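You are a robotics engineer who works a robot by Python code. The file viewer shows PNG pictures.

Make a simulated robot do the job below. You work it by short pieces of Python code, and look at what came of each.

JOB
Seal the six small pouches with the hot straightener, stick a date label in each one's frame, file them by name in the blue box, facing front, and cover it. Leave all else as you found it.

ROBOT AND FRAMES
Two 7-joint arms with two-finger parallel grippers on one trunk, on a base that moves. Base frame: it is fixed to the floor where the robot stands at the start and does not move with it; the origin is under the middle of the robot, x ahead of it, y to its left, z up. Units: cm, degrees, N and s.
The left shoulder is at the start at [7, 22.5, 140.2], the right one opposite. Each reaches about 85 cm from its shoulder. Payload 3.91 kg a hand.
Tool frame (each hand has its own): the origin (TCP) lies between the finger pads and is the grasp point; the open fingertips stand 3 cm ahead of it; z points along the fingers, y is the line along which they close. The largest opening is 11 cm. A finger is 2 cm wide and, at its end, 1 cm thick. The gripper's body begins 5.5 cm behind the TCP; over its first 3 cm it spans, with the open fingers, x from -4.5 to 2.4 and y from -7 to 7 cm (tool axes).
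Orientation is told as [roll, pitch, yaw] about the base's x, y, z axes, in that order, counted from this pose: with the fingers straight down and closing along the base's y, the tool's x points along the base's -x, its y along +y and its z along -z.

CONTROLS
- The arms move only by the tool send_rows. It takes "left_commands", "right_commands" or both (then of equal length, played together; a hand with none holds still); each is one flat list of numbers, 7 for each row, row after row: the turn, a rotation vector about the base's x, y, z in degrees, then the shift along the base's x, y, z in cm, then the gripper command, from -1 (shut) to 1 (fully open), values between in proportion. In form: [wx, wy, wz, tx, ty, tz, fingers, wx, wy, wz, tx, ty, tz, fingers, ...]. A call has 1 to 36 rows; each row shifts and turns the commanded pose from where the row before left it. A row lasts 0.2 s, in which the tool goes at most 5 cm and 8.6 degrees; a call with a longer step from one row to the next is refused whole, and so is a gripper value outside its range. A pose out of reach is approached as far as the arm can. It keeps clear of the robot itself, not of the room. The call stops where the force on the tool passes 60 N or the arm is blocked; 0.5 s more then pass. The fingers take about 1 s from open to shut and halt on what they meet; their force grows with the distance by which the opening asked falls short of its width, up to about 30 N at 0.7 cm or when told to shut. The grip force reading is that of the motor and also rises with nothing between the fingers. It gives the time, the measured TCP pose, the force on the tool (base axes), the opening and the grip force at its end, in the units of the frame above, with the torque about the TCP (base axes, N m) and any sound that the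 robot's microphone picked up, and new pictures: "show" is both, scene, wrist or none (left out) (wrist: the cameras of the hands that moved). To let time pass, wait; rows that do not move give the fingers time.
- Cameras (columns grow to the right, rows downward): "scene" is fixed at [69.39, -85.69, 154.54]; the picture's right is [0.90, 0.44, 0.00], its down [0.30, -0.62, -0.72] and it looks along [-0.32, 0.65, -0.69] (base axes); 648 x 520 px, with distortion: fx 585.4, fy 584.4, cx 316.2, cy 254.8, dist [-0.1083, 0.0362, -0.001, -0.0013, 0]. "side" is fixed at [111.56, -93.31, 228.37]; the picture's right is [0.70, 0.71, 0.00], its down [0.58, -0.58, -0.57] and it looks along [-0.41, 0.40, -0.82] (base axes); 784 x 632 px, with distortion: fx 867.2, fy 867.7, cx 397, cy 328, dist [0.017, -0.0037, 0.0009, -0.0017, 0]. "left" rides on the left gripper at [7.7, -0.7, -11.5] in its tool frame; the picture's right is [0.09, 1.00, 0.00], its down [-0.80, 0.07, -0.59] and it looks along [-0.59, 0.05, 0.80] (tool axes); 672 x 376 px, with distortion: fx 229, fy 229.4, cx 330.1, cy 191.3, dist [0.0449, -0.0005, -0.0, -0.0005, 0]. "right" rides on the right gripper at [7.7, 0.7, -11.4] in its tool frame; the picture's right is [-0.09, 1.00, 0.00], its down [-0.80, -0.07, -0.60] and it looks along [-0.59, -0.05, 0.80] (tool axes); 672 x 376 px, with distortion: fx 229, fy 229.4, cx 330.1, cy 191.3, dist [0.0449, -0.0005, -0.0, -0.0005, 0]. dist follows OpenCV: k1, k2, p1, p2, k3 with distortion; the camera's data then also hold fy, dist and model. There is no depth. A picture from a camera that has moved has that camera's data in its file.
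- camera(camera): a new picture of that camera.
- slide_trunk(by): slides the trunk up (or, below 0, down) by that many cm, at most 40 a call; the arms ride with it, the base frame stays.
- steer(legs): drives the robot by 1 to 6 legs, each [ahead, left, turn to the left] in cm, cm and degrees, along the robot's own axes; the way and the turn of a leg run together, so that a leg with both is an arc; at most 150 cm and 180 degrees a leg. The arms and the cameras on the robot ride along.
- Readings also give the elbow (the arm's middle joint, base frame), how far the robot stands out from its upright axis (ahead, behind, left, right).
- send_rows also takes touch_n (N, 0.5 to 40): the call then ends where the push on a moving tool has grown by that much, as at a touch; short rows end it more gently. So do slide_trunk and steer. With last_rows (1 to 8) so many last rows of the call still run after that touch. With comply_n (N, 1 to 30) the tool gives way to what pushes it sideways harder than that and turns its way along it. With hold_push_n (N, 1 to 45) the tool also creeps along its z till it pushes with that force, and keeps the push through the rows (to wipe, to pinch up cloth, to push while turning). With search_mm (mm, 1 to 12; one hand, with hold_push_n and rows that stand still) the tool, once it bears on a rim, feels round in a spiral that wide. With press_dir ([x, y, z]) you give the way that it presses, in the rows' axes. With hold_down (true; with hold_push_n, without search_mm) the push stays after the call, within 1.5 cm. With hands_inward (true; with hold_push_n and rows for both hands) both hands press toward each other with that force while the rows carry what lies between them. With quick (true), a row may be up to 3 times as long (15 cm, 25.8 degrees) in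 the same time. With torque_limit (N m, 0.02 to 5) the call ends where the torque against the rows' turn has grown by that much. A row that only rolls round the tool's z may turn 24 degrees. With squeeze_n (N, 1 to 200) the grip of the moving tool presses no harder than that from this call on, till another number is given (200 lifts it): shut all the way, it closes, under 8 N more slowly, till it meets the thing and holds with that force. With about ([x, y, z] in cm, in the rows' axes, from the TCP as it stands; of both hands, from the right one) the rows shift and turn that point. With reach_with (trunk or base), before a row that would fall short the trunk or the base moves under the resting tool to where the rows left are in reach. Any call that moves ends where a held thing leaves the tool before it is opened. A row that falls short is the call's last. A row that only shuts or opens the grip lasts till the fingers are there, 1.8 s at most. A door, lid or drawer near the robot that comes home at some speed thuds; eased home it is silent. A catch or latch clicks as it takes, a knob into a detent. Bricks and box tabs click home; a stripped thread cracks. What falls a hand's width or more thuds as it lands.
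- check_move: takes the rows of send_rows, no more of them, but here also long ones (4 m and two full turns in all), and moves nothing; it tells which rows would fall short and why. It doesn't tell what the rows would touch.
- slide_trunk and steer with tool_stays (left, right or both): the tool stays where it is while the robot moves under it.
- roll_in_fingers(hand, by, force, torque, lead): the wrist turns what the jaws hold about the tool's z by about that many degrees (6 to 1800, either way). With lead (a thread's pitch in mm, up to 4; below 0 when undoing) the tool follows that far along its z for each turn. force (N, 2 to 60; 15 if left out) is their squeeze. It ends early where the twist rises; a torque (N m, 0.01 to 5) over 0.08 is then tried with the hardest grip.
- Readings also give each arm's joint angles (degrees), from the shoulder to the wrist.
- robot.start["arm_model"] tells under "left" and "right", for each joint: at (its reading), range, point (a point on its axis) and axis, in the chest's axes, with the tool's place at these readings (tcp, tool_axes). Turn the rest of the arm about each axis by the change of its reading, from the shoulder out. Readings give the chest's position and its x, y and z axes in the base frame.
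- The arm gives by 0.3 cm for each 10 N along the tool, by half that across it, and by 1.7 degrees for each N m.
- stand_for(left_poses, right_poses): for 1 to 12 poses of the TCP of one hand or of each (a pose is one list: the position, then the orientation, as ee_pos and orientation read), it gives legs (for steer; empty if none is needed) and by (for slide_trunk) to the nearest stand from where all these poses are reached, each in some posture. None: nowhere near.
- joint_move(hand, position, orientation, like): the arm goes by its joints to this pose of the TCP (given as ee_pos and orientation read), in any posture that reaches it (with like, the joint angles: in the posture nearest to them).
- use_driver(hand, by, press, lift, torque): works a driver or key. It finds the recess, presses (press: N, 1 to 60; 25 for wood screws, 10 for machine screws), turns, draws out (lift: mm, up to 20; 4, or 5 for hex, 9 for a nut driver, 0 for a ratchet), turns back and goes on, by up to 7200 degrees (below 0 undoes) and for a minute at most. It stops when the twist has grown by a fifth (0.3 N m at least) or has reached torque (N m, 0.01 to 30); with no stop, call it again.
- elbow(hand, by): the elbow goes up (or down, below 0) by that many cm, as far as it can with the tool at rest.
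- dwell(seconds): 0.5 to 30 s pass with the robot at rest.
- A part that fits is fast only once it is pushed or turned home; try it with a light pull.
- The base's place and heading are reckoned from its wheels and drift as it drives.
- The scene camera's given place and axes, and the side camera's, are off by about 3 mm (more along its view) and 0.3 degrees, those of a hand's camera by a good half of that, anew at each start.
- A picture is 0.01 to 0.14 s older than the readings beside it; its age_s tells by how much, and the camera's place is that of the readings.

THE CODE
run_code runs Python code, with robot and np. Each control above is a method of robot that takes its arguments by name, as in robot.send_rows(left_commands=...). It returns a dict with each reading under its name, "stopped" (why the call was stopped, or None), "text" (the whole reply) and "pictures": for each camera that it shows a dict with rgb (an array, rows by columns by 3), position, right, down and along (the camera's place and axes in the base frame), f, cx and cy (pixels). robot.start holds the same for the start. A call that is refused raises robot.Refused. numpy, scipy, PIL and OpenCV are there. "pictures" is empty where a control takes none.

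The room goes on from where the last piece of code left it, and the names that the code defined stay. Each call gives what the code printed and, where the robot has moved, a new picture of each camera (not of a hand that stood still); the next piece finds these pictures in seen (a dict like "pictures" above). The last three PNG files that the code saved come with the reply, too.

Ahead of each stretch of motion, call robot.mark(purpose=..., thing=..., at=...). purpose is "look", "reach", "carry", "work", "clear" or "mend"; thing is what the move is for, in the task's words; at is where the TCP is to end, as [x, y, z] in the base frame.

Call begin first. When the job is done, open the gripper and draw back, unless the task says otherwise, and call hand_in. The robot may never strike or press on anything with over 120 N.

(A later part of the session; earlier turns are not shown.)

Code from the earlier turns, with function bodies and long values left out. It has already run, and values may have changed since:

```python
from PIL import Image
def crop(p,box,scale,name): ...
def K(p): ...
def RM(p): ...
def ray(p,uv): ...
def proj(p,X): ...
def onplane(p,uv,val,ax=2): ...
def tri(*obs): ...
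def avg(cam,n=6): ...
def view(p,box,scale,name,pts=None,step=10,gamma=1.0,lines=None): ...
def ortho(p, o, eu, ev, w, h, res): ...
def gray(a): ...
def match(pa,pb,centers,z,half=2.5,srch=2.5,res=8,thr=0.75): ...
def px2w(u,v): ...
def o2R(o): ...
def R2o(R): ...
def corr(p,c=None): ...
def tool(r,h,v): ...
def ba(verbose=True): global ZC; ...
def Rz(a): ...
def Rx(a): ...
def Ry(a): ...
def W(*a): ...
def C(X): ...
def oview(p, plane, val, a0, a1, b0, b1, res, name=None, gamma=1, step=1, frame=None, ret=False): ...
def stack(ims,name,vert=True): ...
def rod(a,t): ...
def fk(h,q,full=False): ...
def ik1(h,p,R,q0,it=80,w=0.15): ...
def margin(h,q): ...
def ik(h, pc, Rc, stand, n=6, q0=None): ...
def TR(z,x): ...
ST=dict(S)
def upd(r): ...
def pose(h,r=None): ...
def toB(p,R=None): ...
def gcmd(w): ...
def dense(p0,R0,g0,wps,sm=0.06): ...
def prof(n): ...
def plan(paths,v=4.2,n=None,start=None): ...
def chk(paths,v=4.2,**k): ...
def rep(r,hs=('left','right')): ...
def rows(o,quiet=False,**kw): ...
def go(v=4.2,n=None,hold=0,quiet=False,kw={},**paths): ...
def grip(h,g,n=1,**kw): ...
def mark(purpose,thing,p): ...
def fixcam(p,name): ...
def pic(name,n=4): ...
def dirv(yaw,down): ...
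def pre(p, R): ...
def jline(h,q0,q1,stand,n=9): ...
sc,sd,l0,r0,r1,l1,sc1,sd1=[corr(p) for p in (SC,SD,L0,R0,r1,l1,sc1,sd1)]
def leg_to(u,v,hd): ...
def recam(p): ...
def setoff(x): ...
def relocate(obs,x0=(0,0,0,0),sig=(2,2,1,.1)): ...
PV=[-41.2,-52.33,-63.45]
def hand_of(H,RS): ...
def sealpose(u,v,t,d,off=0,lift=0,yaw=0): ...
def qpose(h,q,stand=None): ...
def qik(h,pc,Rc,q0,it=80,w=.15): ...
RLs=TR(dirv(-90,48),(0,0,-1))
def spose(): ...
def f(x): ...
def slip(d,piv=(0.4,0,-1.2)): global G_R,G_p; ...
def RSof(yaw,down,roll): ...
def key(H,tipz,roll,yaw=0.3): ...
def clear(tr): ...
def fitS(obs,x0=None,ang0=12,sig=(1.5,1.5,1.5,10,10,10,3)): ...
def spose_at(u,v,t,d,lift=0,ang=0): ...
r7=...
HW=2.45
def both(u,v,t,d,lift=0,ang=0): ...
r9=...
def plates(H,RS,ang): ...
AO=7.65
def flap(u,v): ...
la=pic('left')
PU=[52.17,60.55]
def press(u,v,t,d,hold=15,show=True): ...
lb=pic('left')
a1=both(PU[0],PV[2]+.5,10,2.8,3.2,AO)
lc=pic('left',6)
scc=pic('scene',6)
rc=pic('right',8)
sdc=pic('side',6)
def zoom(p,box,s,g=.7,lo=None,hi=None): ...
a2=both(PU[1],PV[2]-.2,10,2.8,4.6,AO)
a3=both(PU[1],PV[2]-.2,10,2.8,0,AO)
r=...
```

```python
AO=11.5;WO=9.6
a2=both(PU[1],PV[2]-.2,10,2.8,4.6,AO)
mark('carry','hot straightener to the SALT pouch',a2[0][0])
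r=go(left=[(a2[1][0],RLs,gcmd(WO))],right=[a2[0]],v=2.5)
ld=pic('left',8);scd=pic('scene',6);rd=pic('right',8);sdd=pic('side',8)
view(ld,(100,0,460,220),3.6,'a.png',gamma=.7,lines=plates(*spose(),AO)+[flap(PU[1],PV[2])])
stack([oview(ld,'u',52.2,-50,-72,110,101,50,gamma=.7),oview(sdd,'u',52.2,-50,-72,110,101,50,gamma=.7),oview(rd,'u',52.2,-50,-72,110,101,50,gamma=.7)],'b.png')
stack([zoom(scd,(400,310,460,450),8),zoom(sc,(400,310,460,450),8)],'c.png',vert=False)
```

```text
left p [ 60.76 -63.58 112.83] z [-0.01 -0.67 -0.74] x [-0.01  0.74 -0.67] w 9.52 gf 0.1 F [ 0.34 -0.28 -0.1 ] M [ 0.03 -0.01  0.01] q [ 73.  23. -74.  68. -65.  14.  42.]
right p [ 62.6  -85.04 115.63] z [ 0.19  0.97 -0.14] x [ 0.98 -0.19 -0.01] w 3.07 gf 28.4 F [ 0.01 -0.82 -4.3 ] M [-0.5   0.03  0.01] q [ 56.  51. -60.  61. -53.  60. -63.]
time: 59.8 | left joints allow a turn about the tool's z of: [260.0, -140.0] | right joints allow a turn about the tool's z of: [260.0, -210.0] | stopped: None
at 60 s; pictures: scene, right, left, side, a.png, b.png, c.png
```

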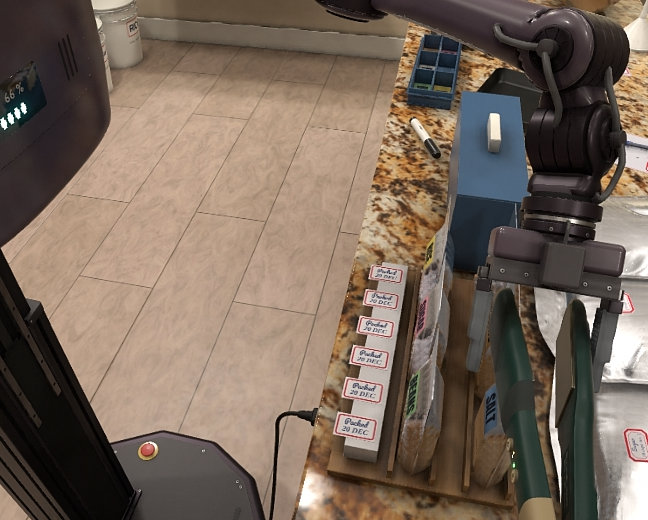

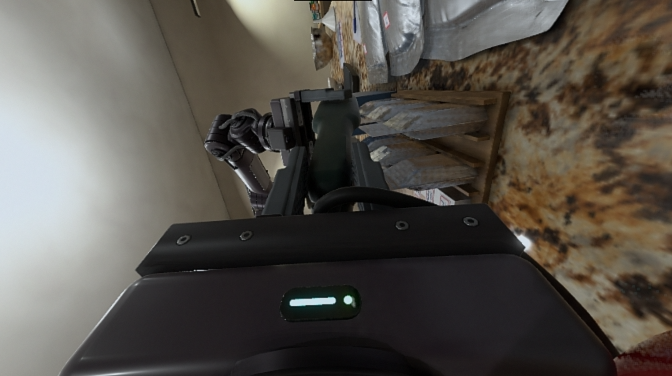

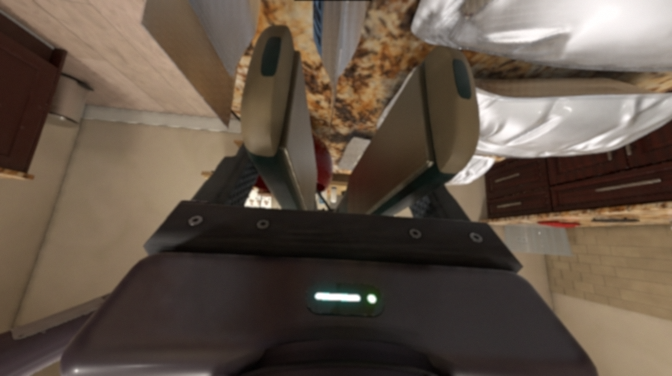

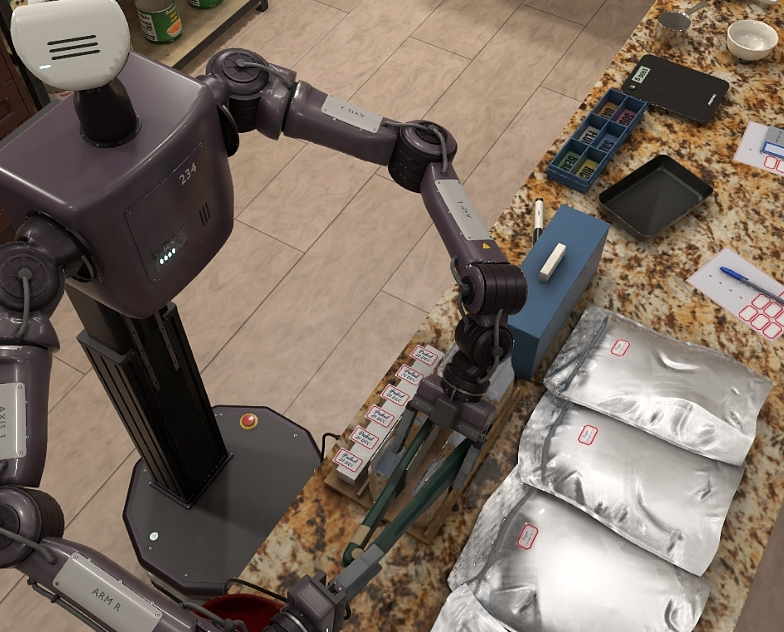

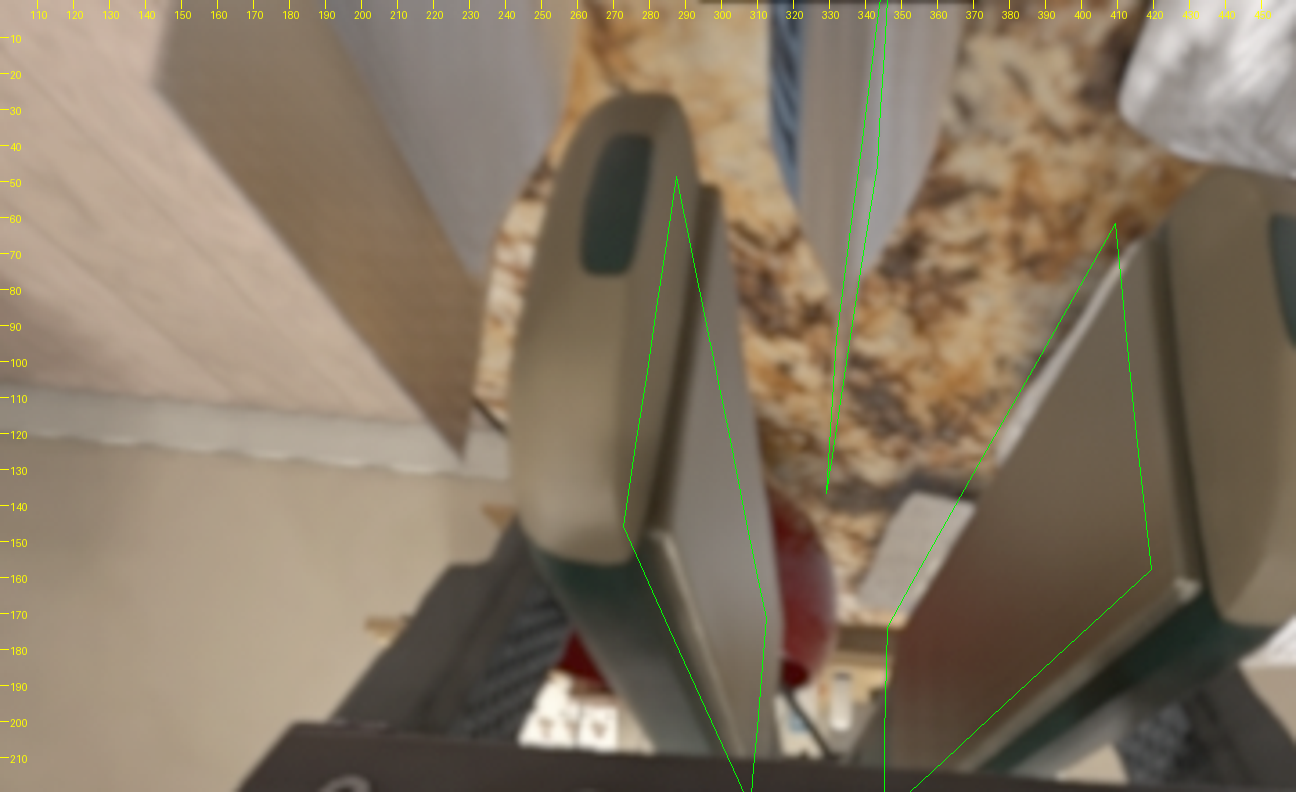

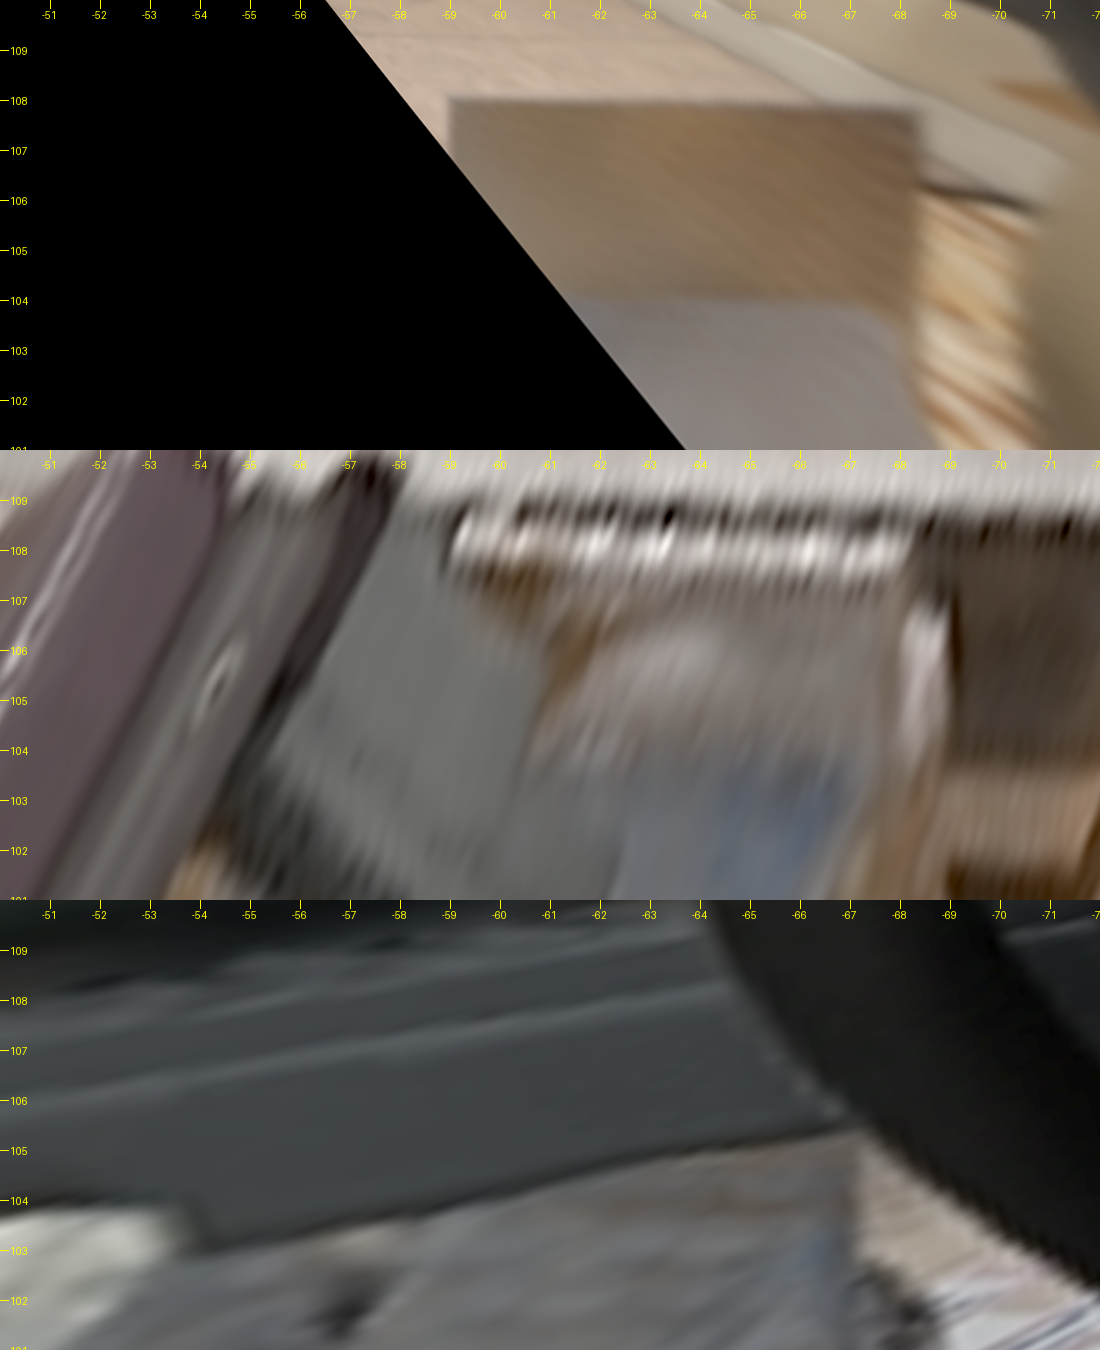

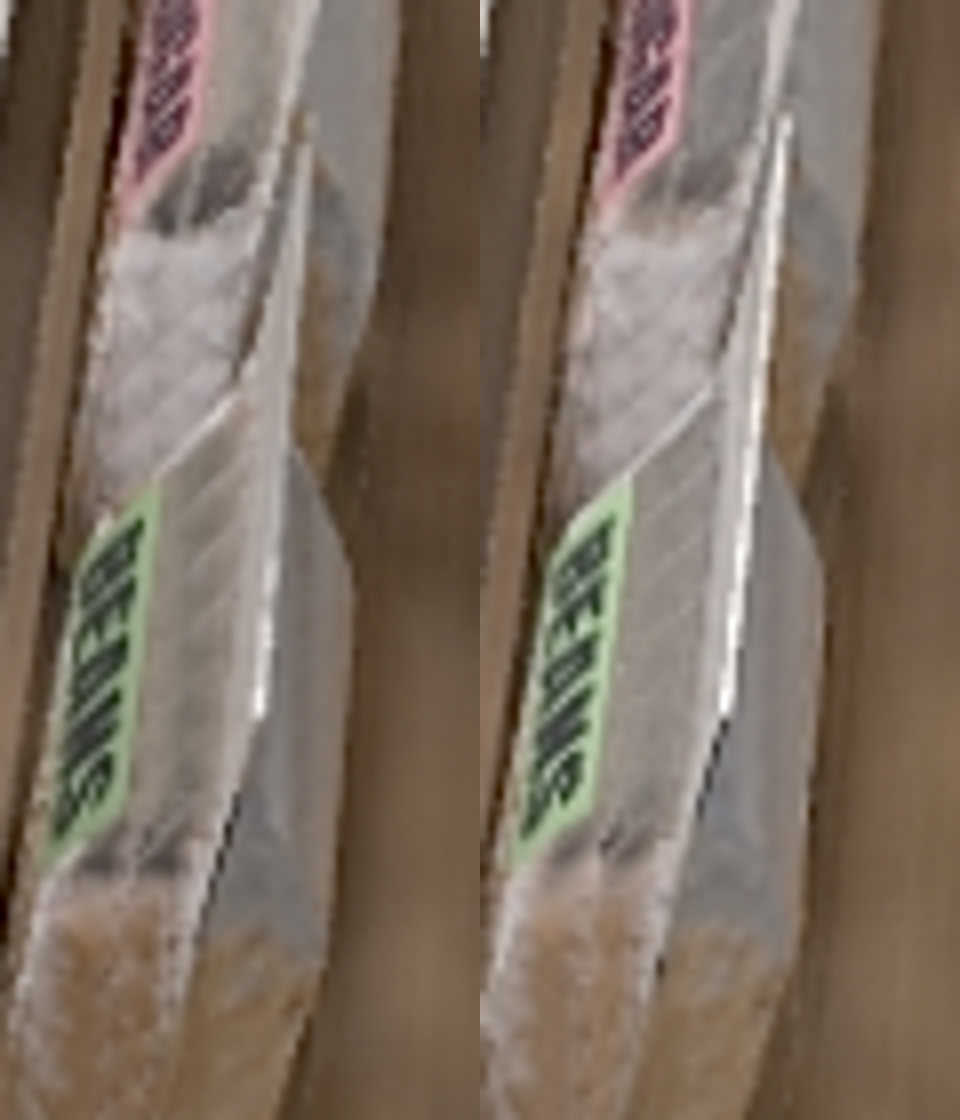

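```python
obsS=[(ld,(285,148),1,(26,-HW,.1)),(ld,(299.5,51.5),1,(26,HW,.1)),(ld,(427,162),0,(26,-HW,-.1)),(ld,(418,62),0,(26,HW,-.1))]
Hf,RSf,Af=fitS(obsS,ang0=11.5,sig=(.2,.1,.1,3,2,2,1));print(Af,Hf,RSf.T)
p,R=pose('right');G_R=RSf.T@R;G_p=RSf.T@(p-Hf);AO=Af
u,v,t,d=PU[1],PV[2]-.2,8,3.1
a3=both(u,v,t,d,0,AO)
mark('carry','hot straightener onto the SALT pouch',a3[0][0])
r=go(left=[a3[1]],right=[a3[0]],v=2)
le=pic('left',3);view(le,(220,10,480,220),4.5,'a.png',gamma=.6,lines=plates(*spose(),AO)+[flap(PU[1],PV[2])])
```

```text
dx [ 0.07  0.01 -0.15 -0.49  0.34 -0.36 -0.43] res [ 0.3  0.4 -0.4 -1.9  0.4 -0.3 -0.8  1.8]
11.072747235329288 [ 61.08 -83.86 115.31] [[ 0.1   0.98 -0.17]
 [ 0.   -0.17 -0.99]
 [-0.99  0.1  -0.02]]
left p [ 60.73 -63.35 108.01] z [ 0.   -0.67 -0.75] x [ 0.    0.75 -0.67] w 9.52 gf 0.0 F [ 0.63  0.06 -0.1 ] M [-0.02  0.    0.01] q [ 70.  22. -75.  65. -62.  13.  38.]
right p [ 61.98 -84.61 110.38] z [ 0.18  0.98 -0.1 ] x [ 0.98 -0.18 -0.02] w 3.07 gf 27.9 F [-0.66  0.25 -4.4 ] M [-0.58 -0.01 -0.03] q [ 54.  47. -66.  53. -49.  66. -67.]
time: 62.2 | left joints allow a turn about the tool's z of: [260.0, -150.0] | right joints allow a turn about the tool's z of: [270.0, -210.0] | stopped: None
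at 62 s; pictures: scene, right, left, side, a.png
```

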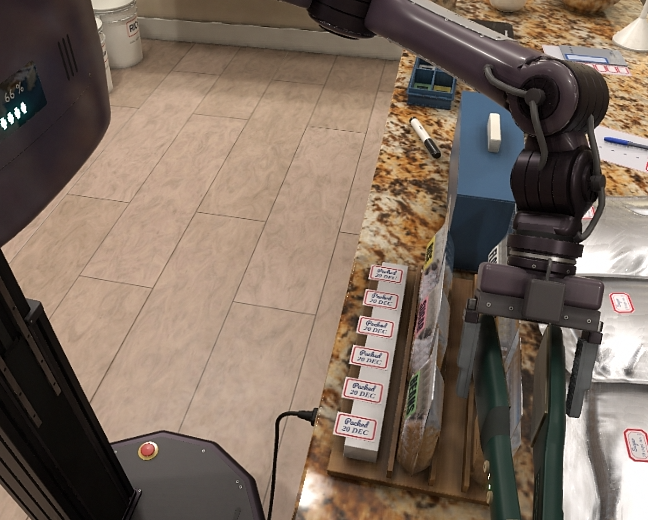

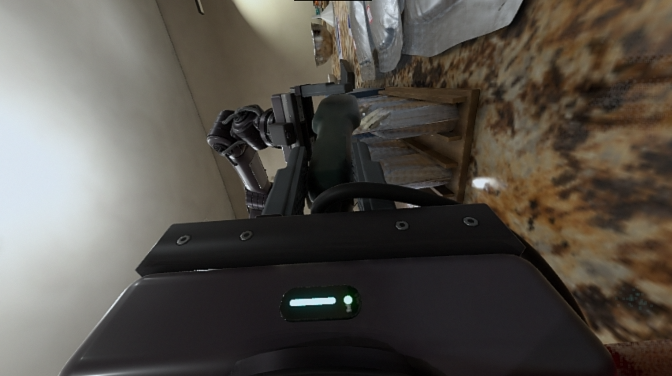

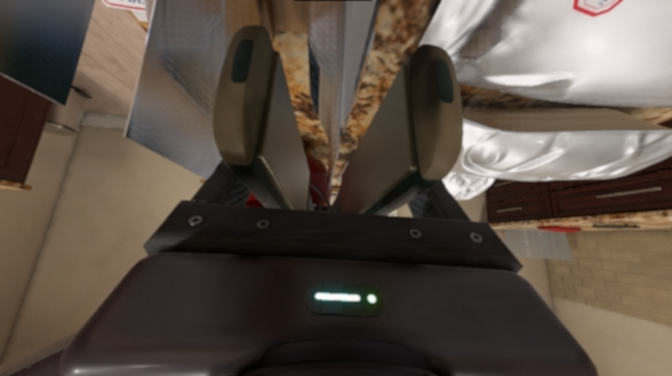

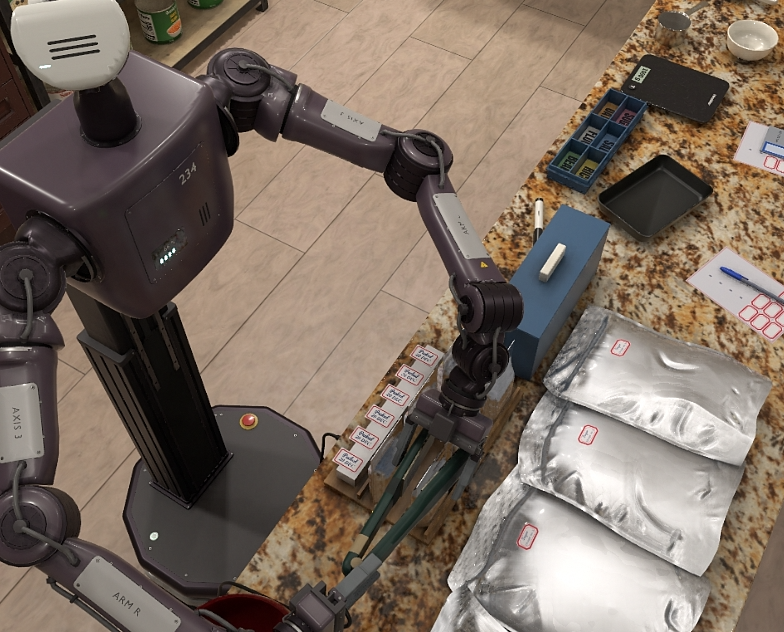

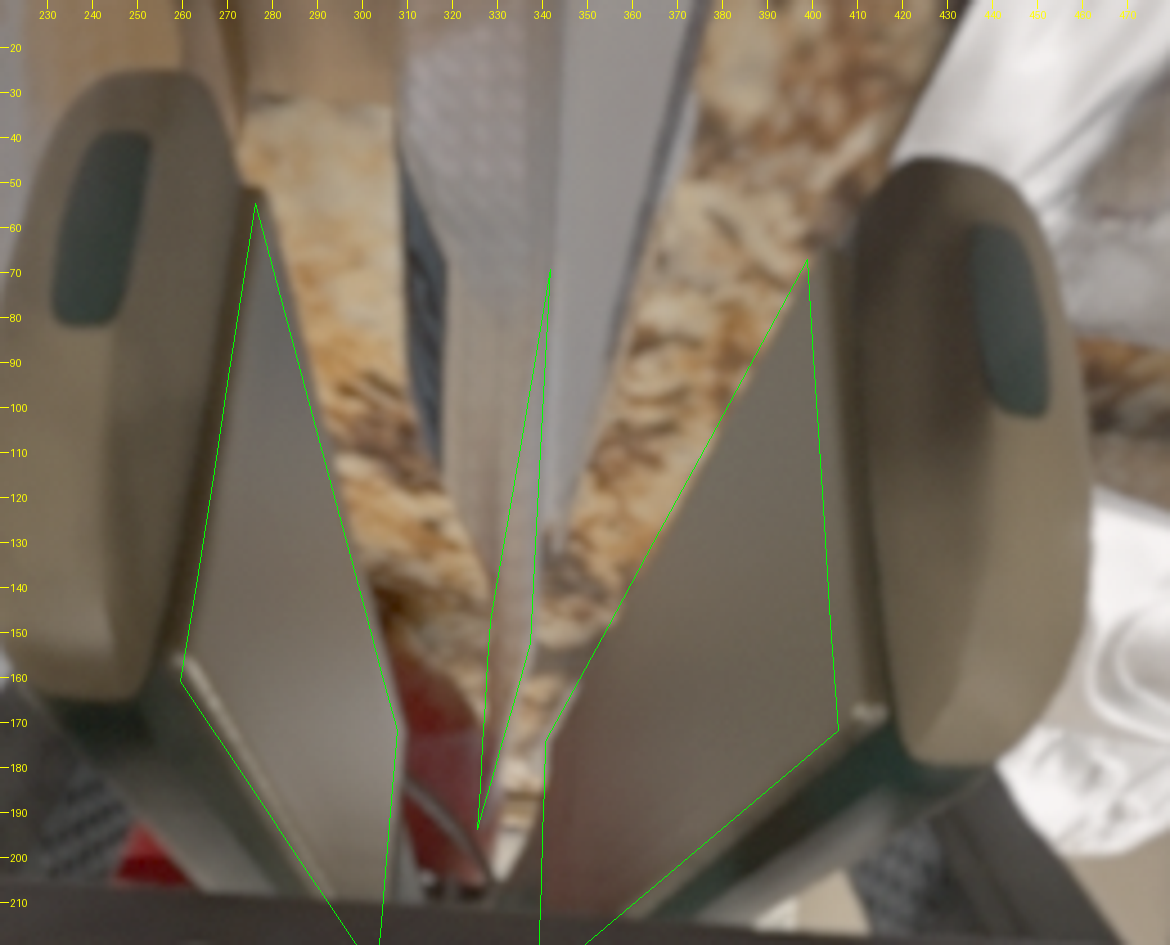

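```python
le=pic('left',8)
view(le,(0,0,260,200),5,'a.png',gamma=.8)
stack([oview(le,'u',52.2,-50,-72,110,101,55,gamma=.8),oview(la,'u',60.55,-50,-72,110,101,55,gamma=.8)],'b.png')
```

```text
at 62 s; pictures: a.png, b.png
```

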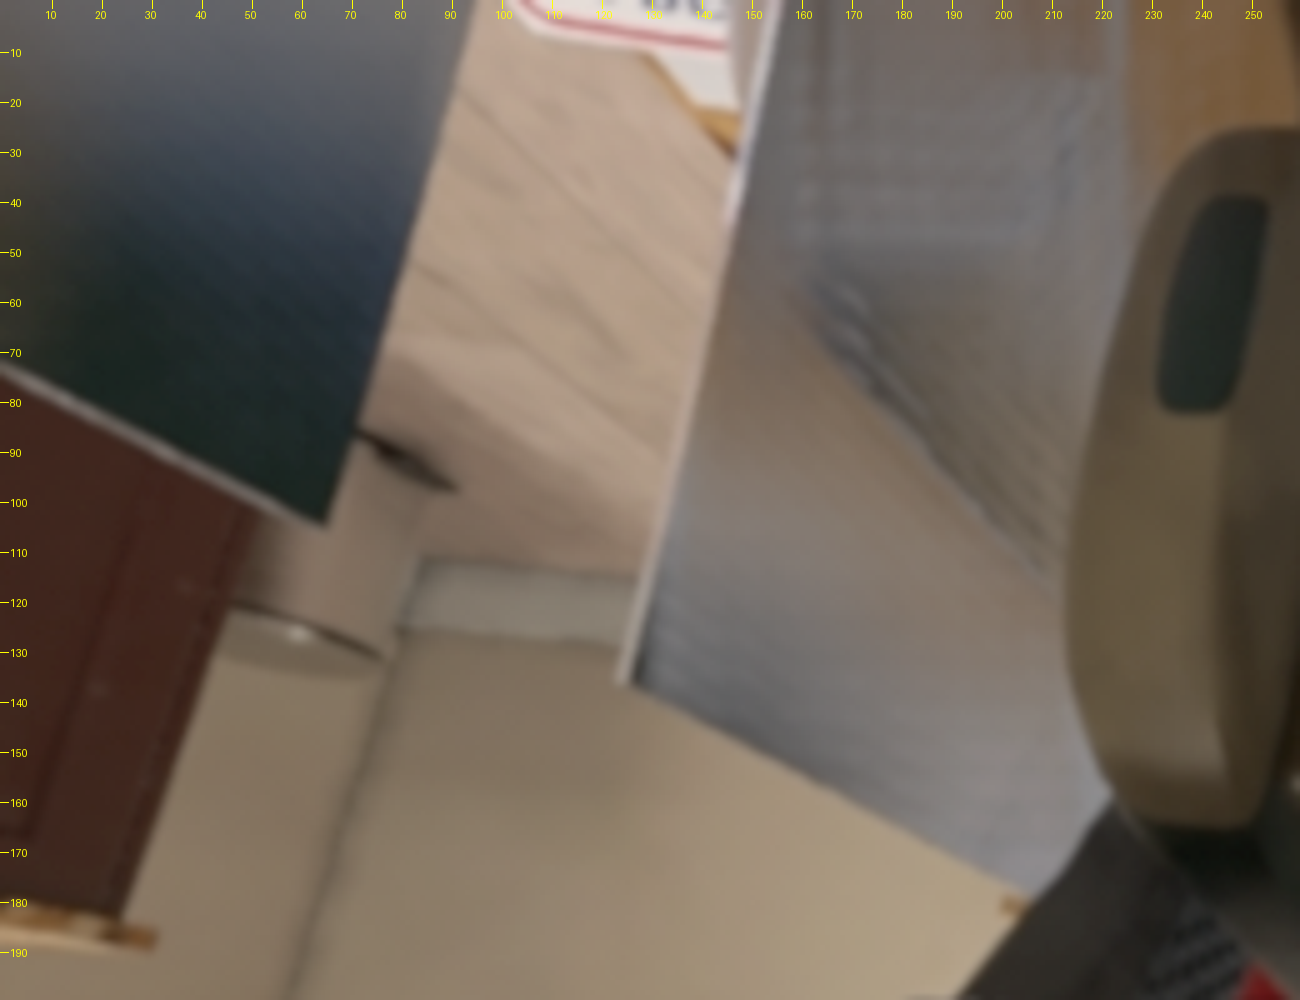

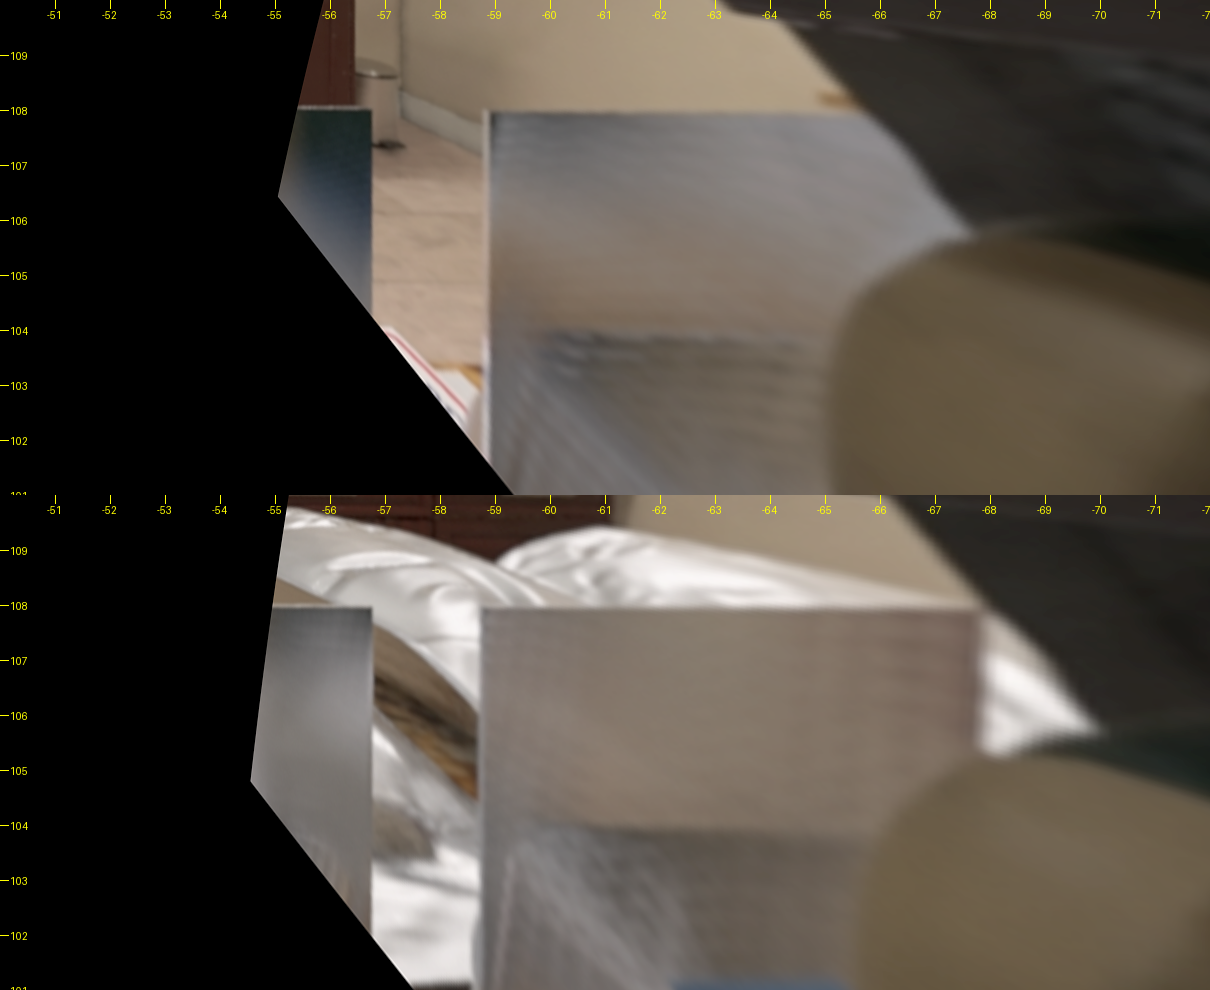

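```python
def heard(r): return [l for l in r['text'].split('\n') if l.startswith('heard')]
u,v,t,d=PU[1]+.05,PV[2]-.2,8,3.1
pr,pl=both(u,v,t,d,0,0.3)
mark('work','seal the SALT pouch',pl[0])
o,_=plan({'left':[(pl[0],RLs,gcmd(3.8))],'right':[pr]},n=5)
o={h:np.r_[a,np.tile([0,0,0,0,0,0,-1],(1,1))] for h,a in o.items()};o['left'][5:,6]=gcmd(2.6)
r=rows(o);t0=ST['time'];log=[]
for i in range(12):
    r=upd(robot.dwell(seconds=0.5));log.append((round(ST['time']-t0,1),heard(r),ST['left_grip_width'],ST['left_gripper_force']))
    if i==0: qq={n:robot.camera(camera=n)['pictures'][n] for n in ('scene','left')}
    if ST['time']-t0>5.0: break
q={n:robot.camera(camera=n)['pictures'][n] for n in ('scene','left')}
pr,pl=both(u,v,t,d,0,AO)
r=go(left=[(pl[0],RLs,gcmd(WO))],right=[pr],n=5)
print(log)
lf=pic('left',4);scf=pic('scene',4);sdf=pic('side',4)
stack([zoom(qq['scene'],(470,300,580,520),4),zoom(q['scene'],(470,300,580,520),4),zoom(scf,(470,300,580,520),4)],'a.png',vert=False)
stack([zoom(q['left'],(270,0,420,220),4),zoom(lf,(270,0,420,220),4)],'b.png',vert=False)
```

```text
left p [ 60.55 -63.38 108.32] z [ 0.   -0.67 -0.74] x [-0.    0.74 -0.67] w 4.03 gf 30.0 F [ 1.24  2.28 -0.1 ] M [-0.08 -0.01  0.01] q [ 69.  22. -75.  66. -61.  13.  38.]
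right p [ 62.05 -84.84 110.38] z [ 0.09  0.99 -0.1 ] x [ 1.   -0.09 -0.03] w 3.07 gf 28.7 F [-1.78 -3.28 -2.8 ] M [-0.38  0.12  0.14] q [ 63.  43. -82.  45. -47.  77. -67.]
time: 64.1 | left joints allow a turn about the tool's z of: [260.0, -150.0] | right joints allow a turn about the tool's z of: [210.0, -210.0] | heard: click | stopped: None
left p [ 60.58 -63.34 108.15] z [-0.   -0.67 -0.74] x [-0.    0.74 -0.67] w 9.61 gf 0.1 F [-0.55 -0.18 -0.4 ] M [-0.03  0.02 -0.03] q [ 69.  22. -75.  65. -62.  13.  38.]
right p [ 62.13 -84.8  110.31] z [ 0.19  0.98 -0.11] x [ 0.98 -0.19 -0.02] w 3.04 gf 28.1 F [-0.65 -0.16 -4.6 ] M [-0.56  0.02 -0.01] q [ 54.  47. -66.  53. -49.  66. -67.]
time: 70.7 | left joints allow a turn about the tool's z of: [260.0, -150.0] | right joints allow a turn about the tool's z of: [270.0, -210.0] | stopped: None
[(0.5, [], 4.03, 29.8), (1.0, [], 4.03, 29.8), (1.5, [], 4.03, 29.5), (2.1, [], 4.03, 29.9), (2.6, [], 4.03, 29.8), (3.1, [], 4.03, 29.8), (3.6, [], 4.03, 30.4), (4.1, [], 4.03, 29.7), (4.6, [], 4.03, 29.5), (5.1, [], 4.03, 30.6)]
at 71 s; pictures: scene, right, side, a.png, b.png
```

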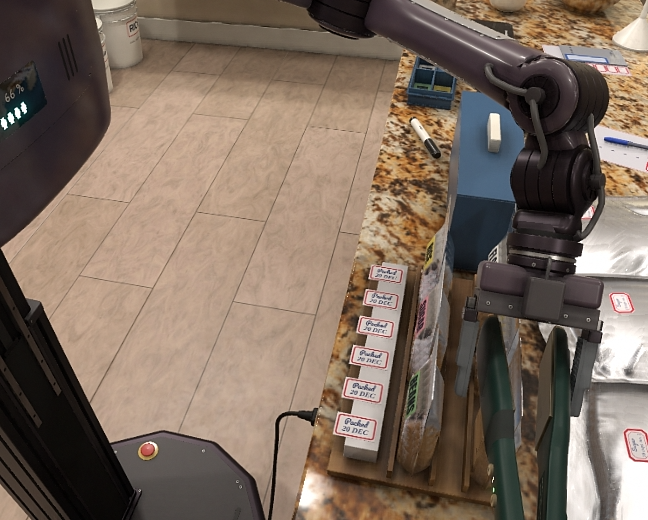

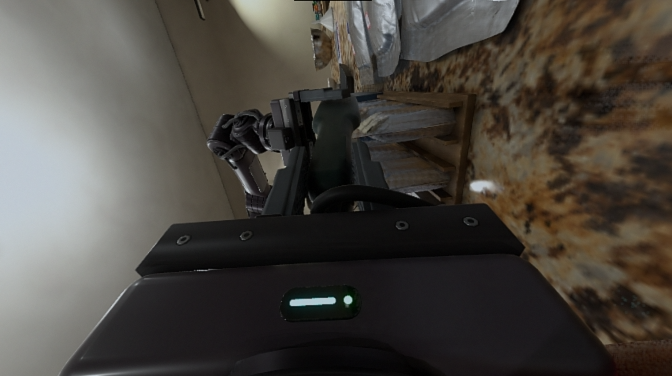

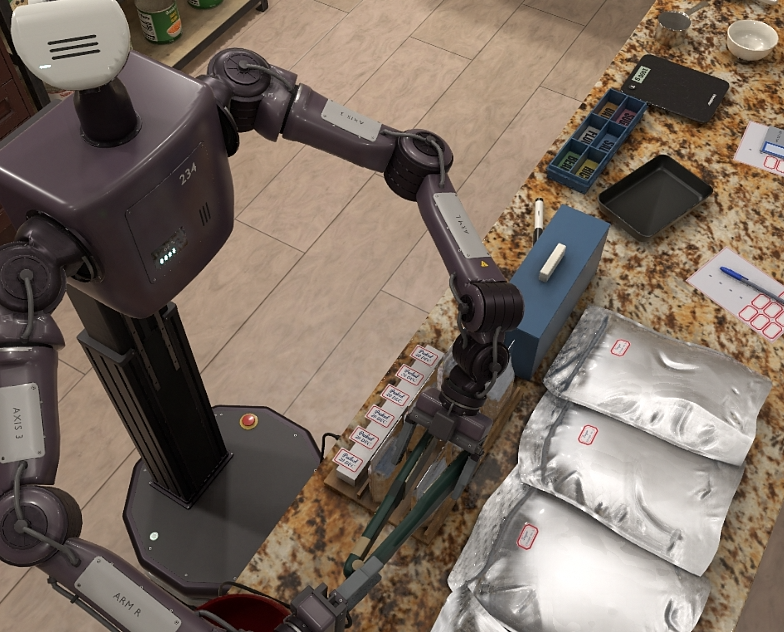

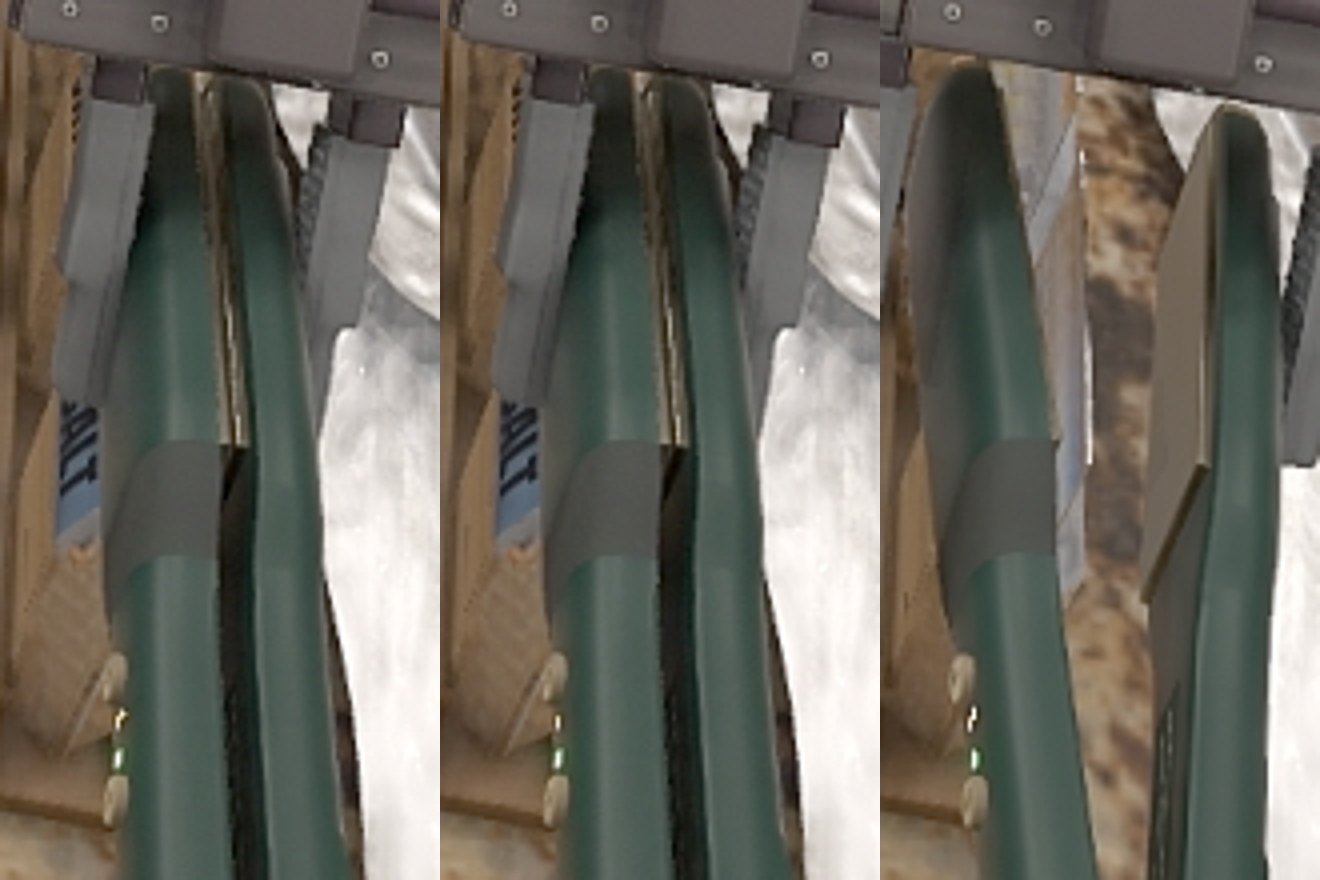

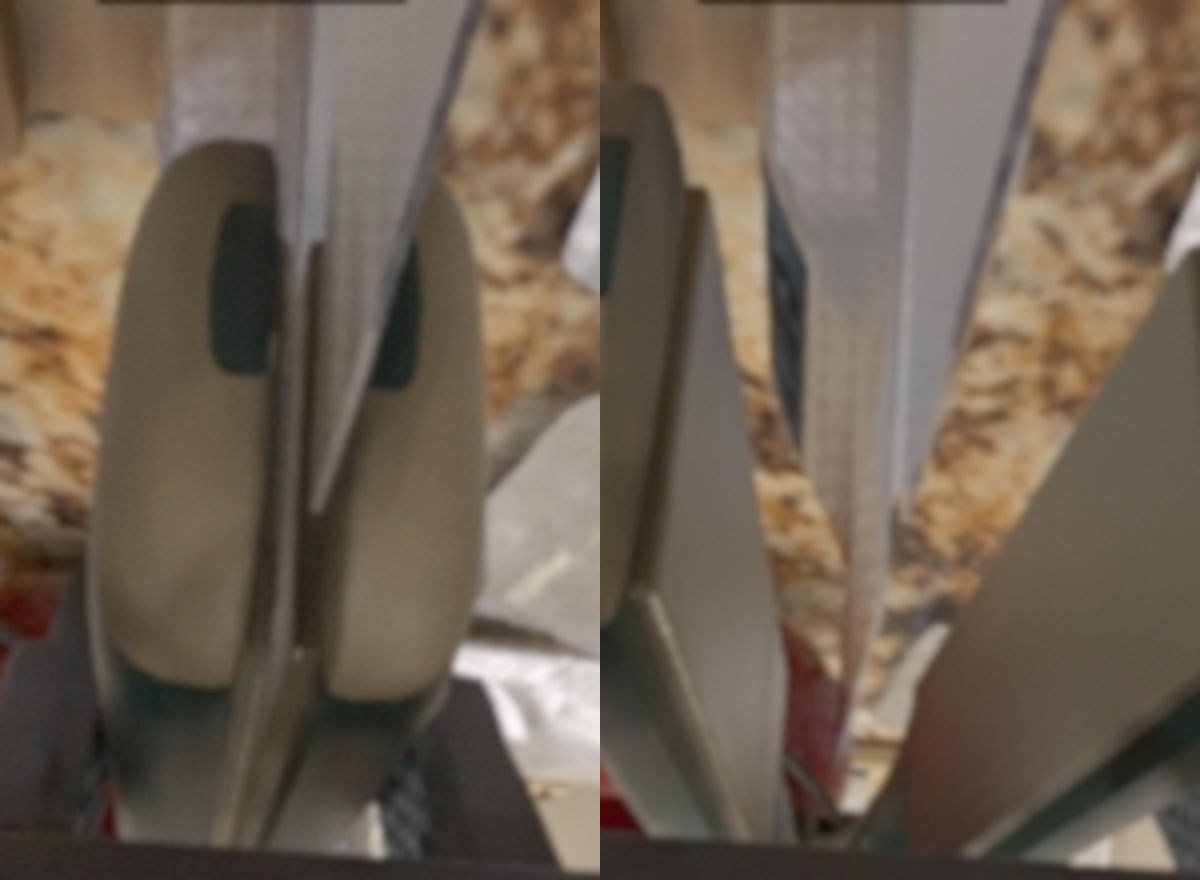

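```python
scf=pic('scene',10);sdf=pic('side',10);lf=pic('left',8)
stack([oview(p,'u',60.45,-54,-72,110,101,60,gamma=.8) for p in (sc,scf)],'a.png')
stack([oview(p,'u',60.45,-54,-72,110,101,60,gamma=.8) for p in (sd,sdf)],'b.png')
stack([zoom(le,(310,40,370,200),8),zoom(lf,(310,40,370,200),8)],'c.png',vert=False)
```

```text
at 71 s; pictures: a.png, b.png, c.png
```

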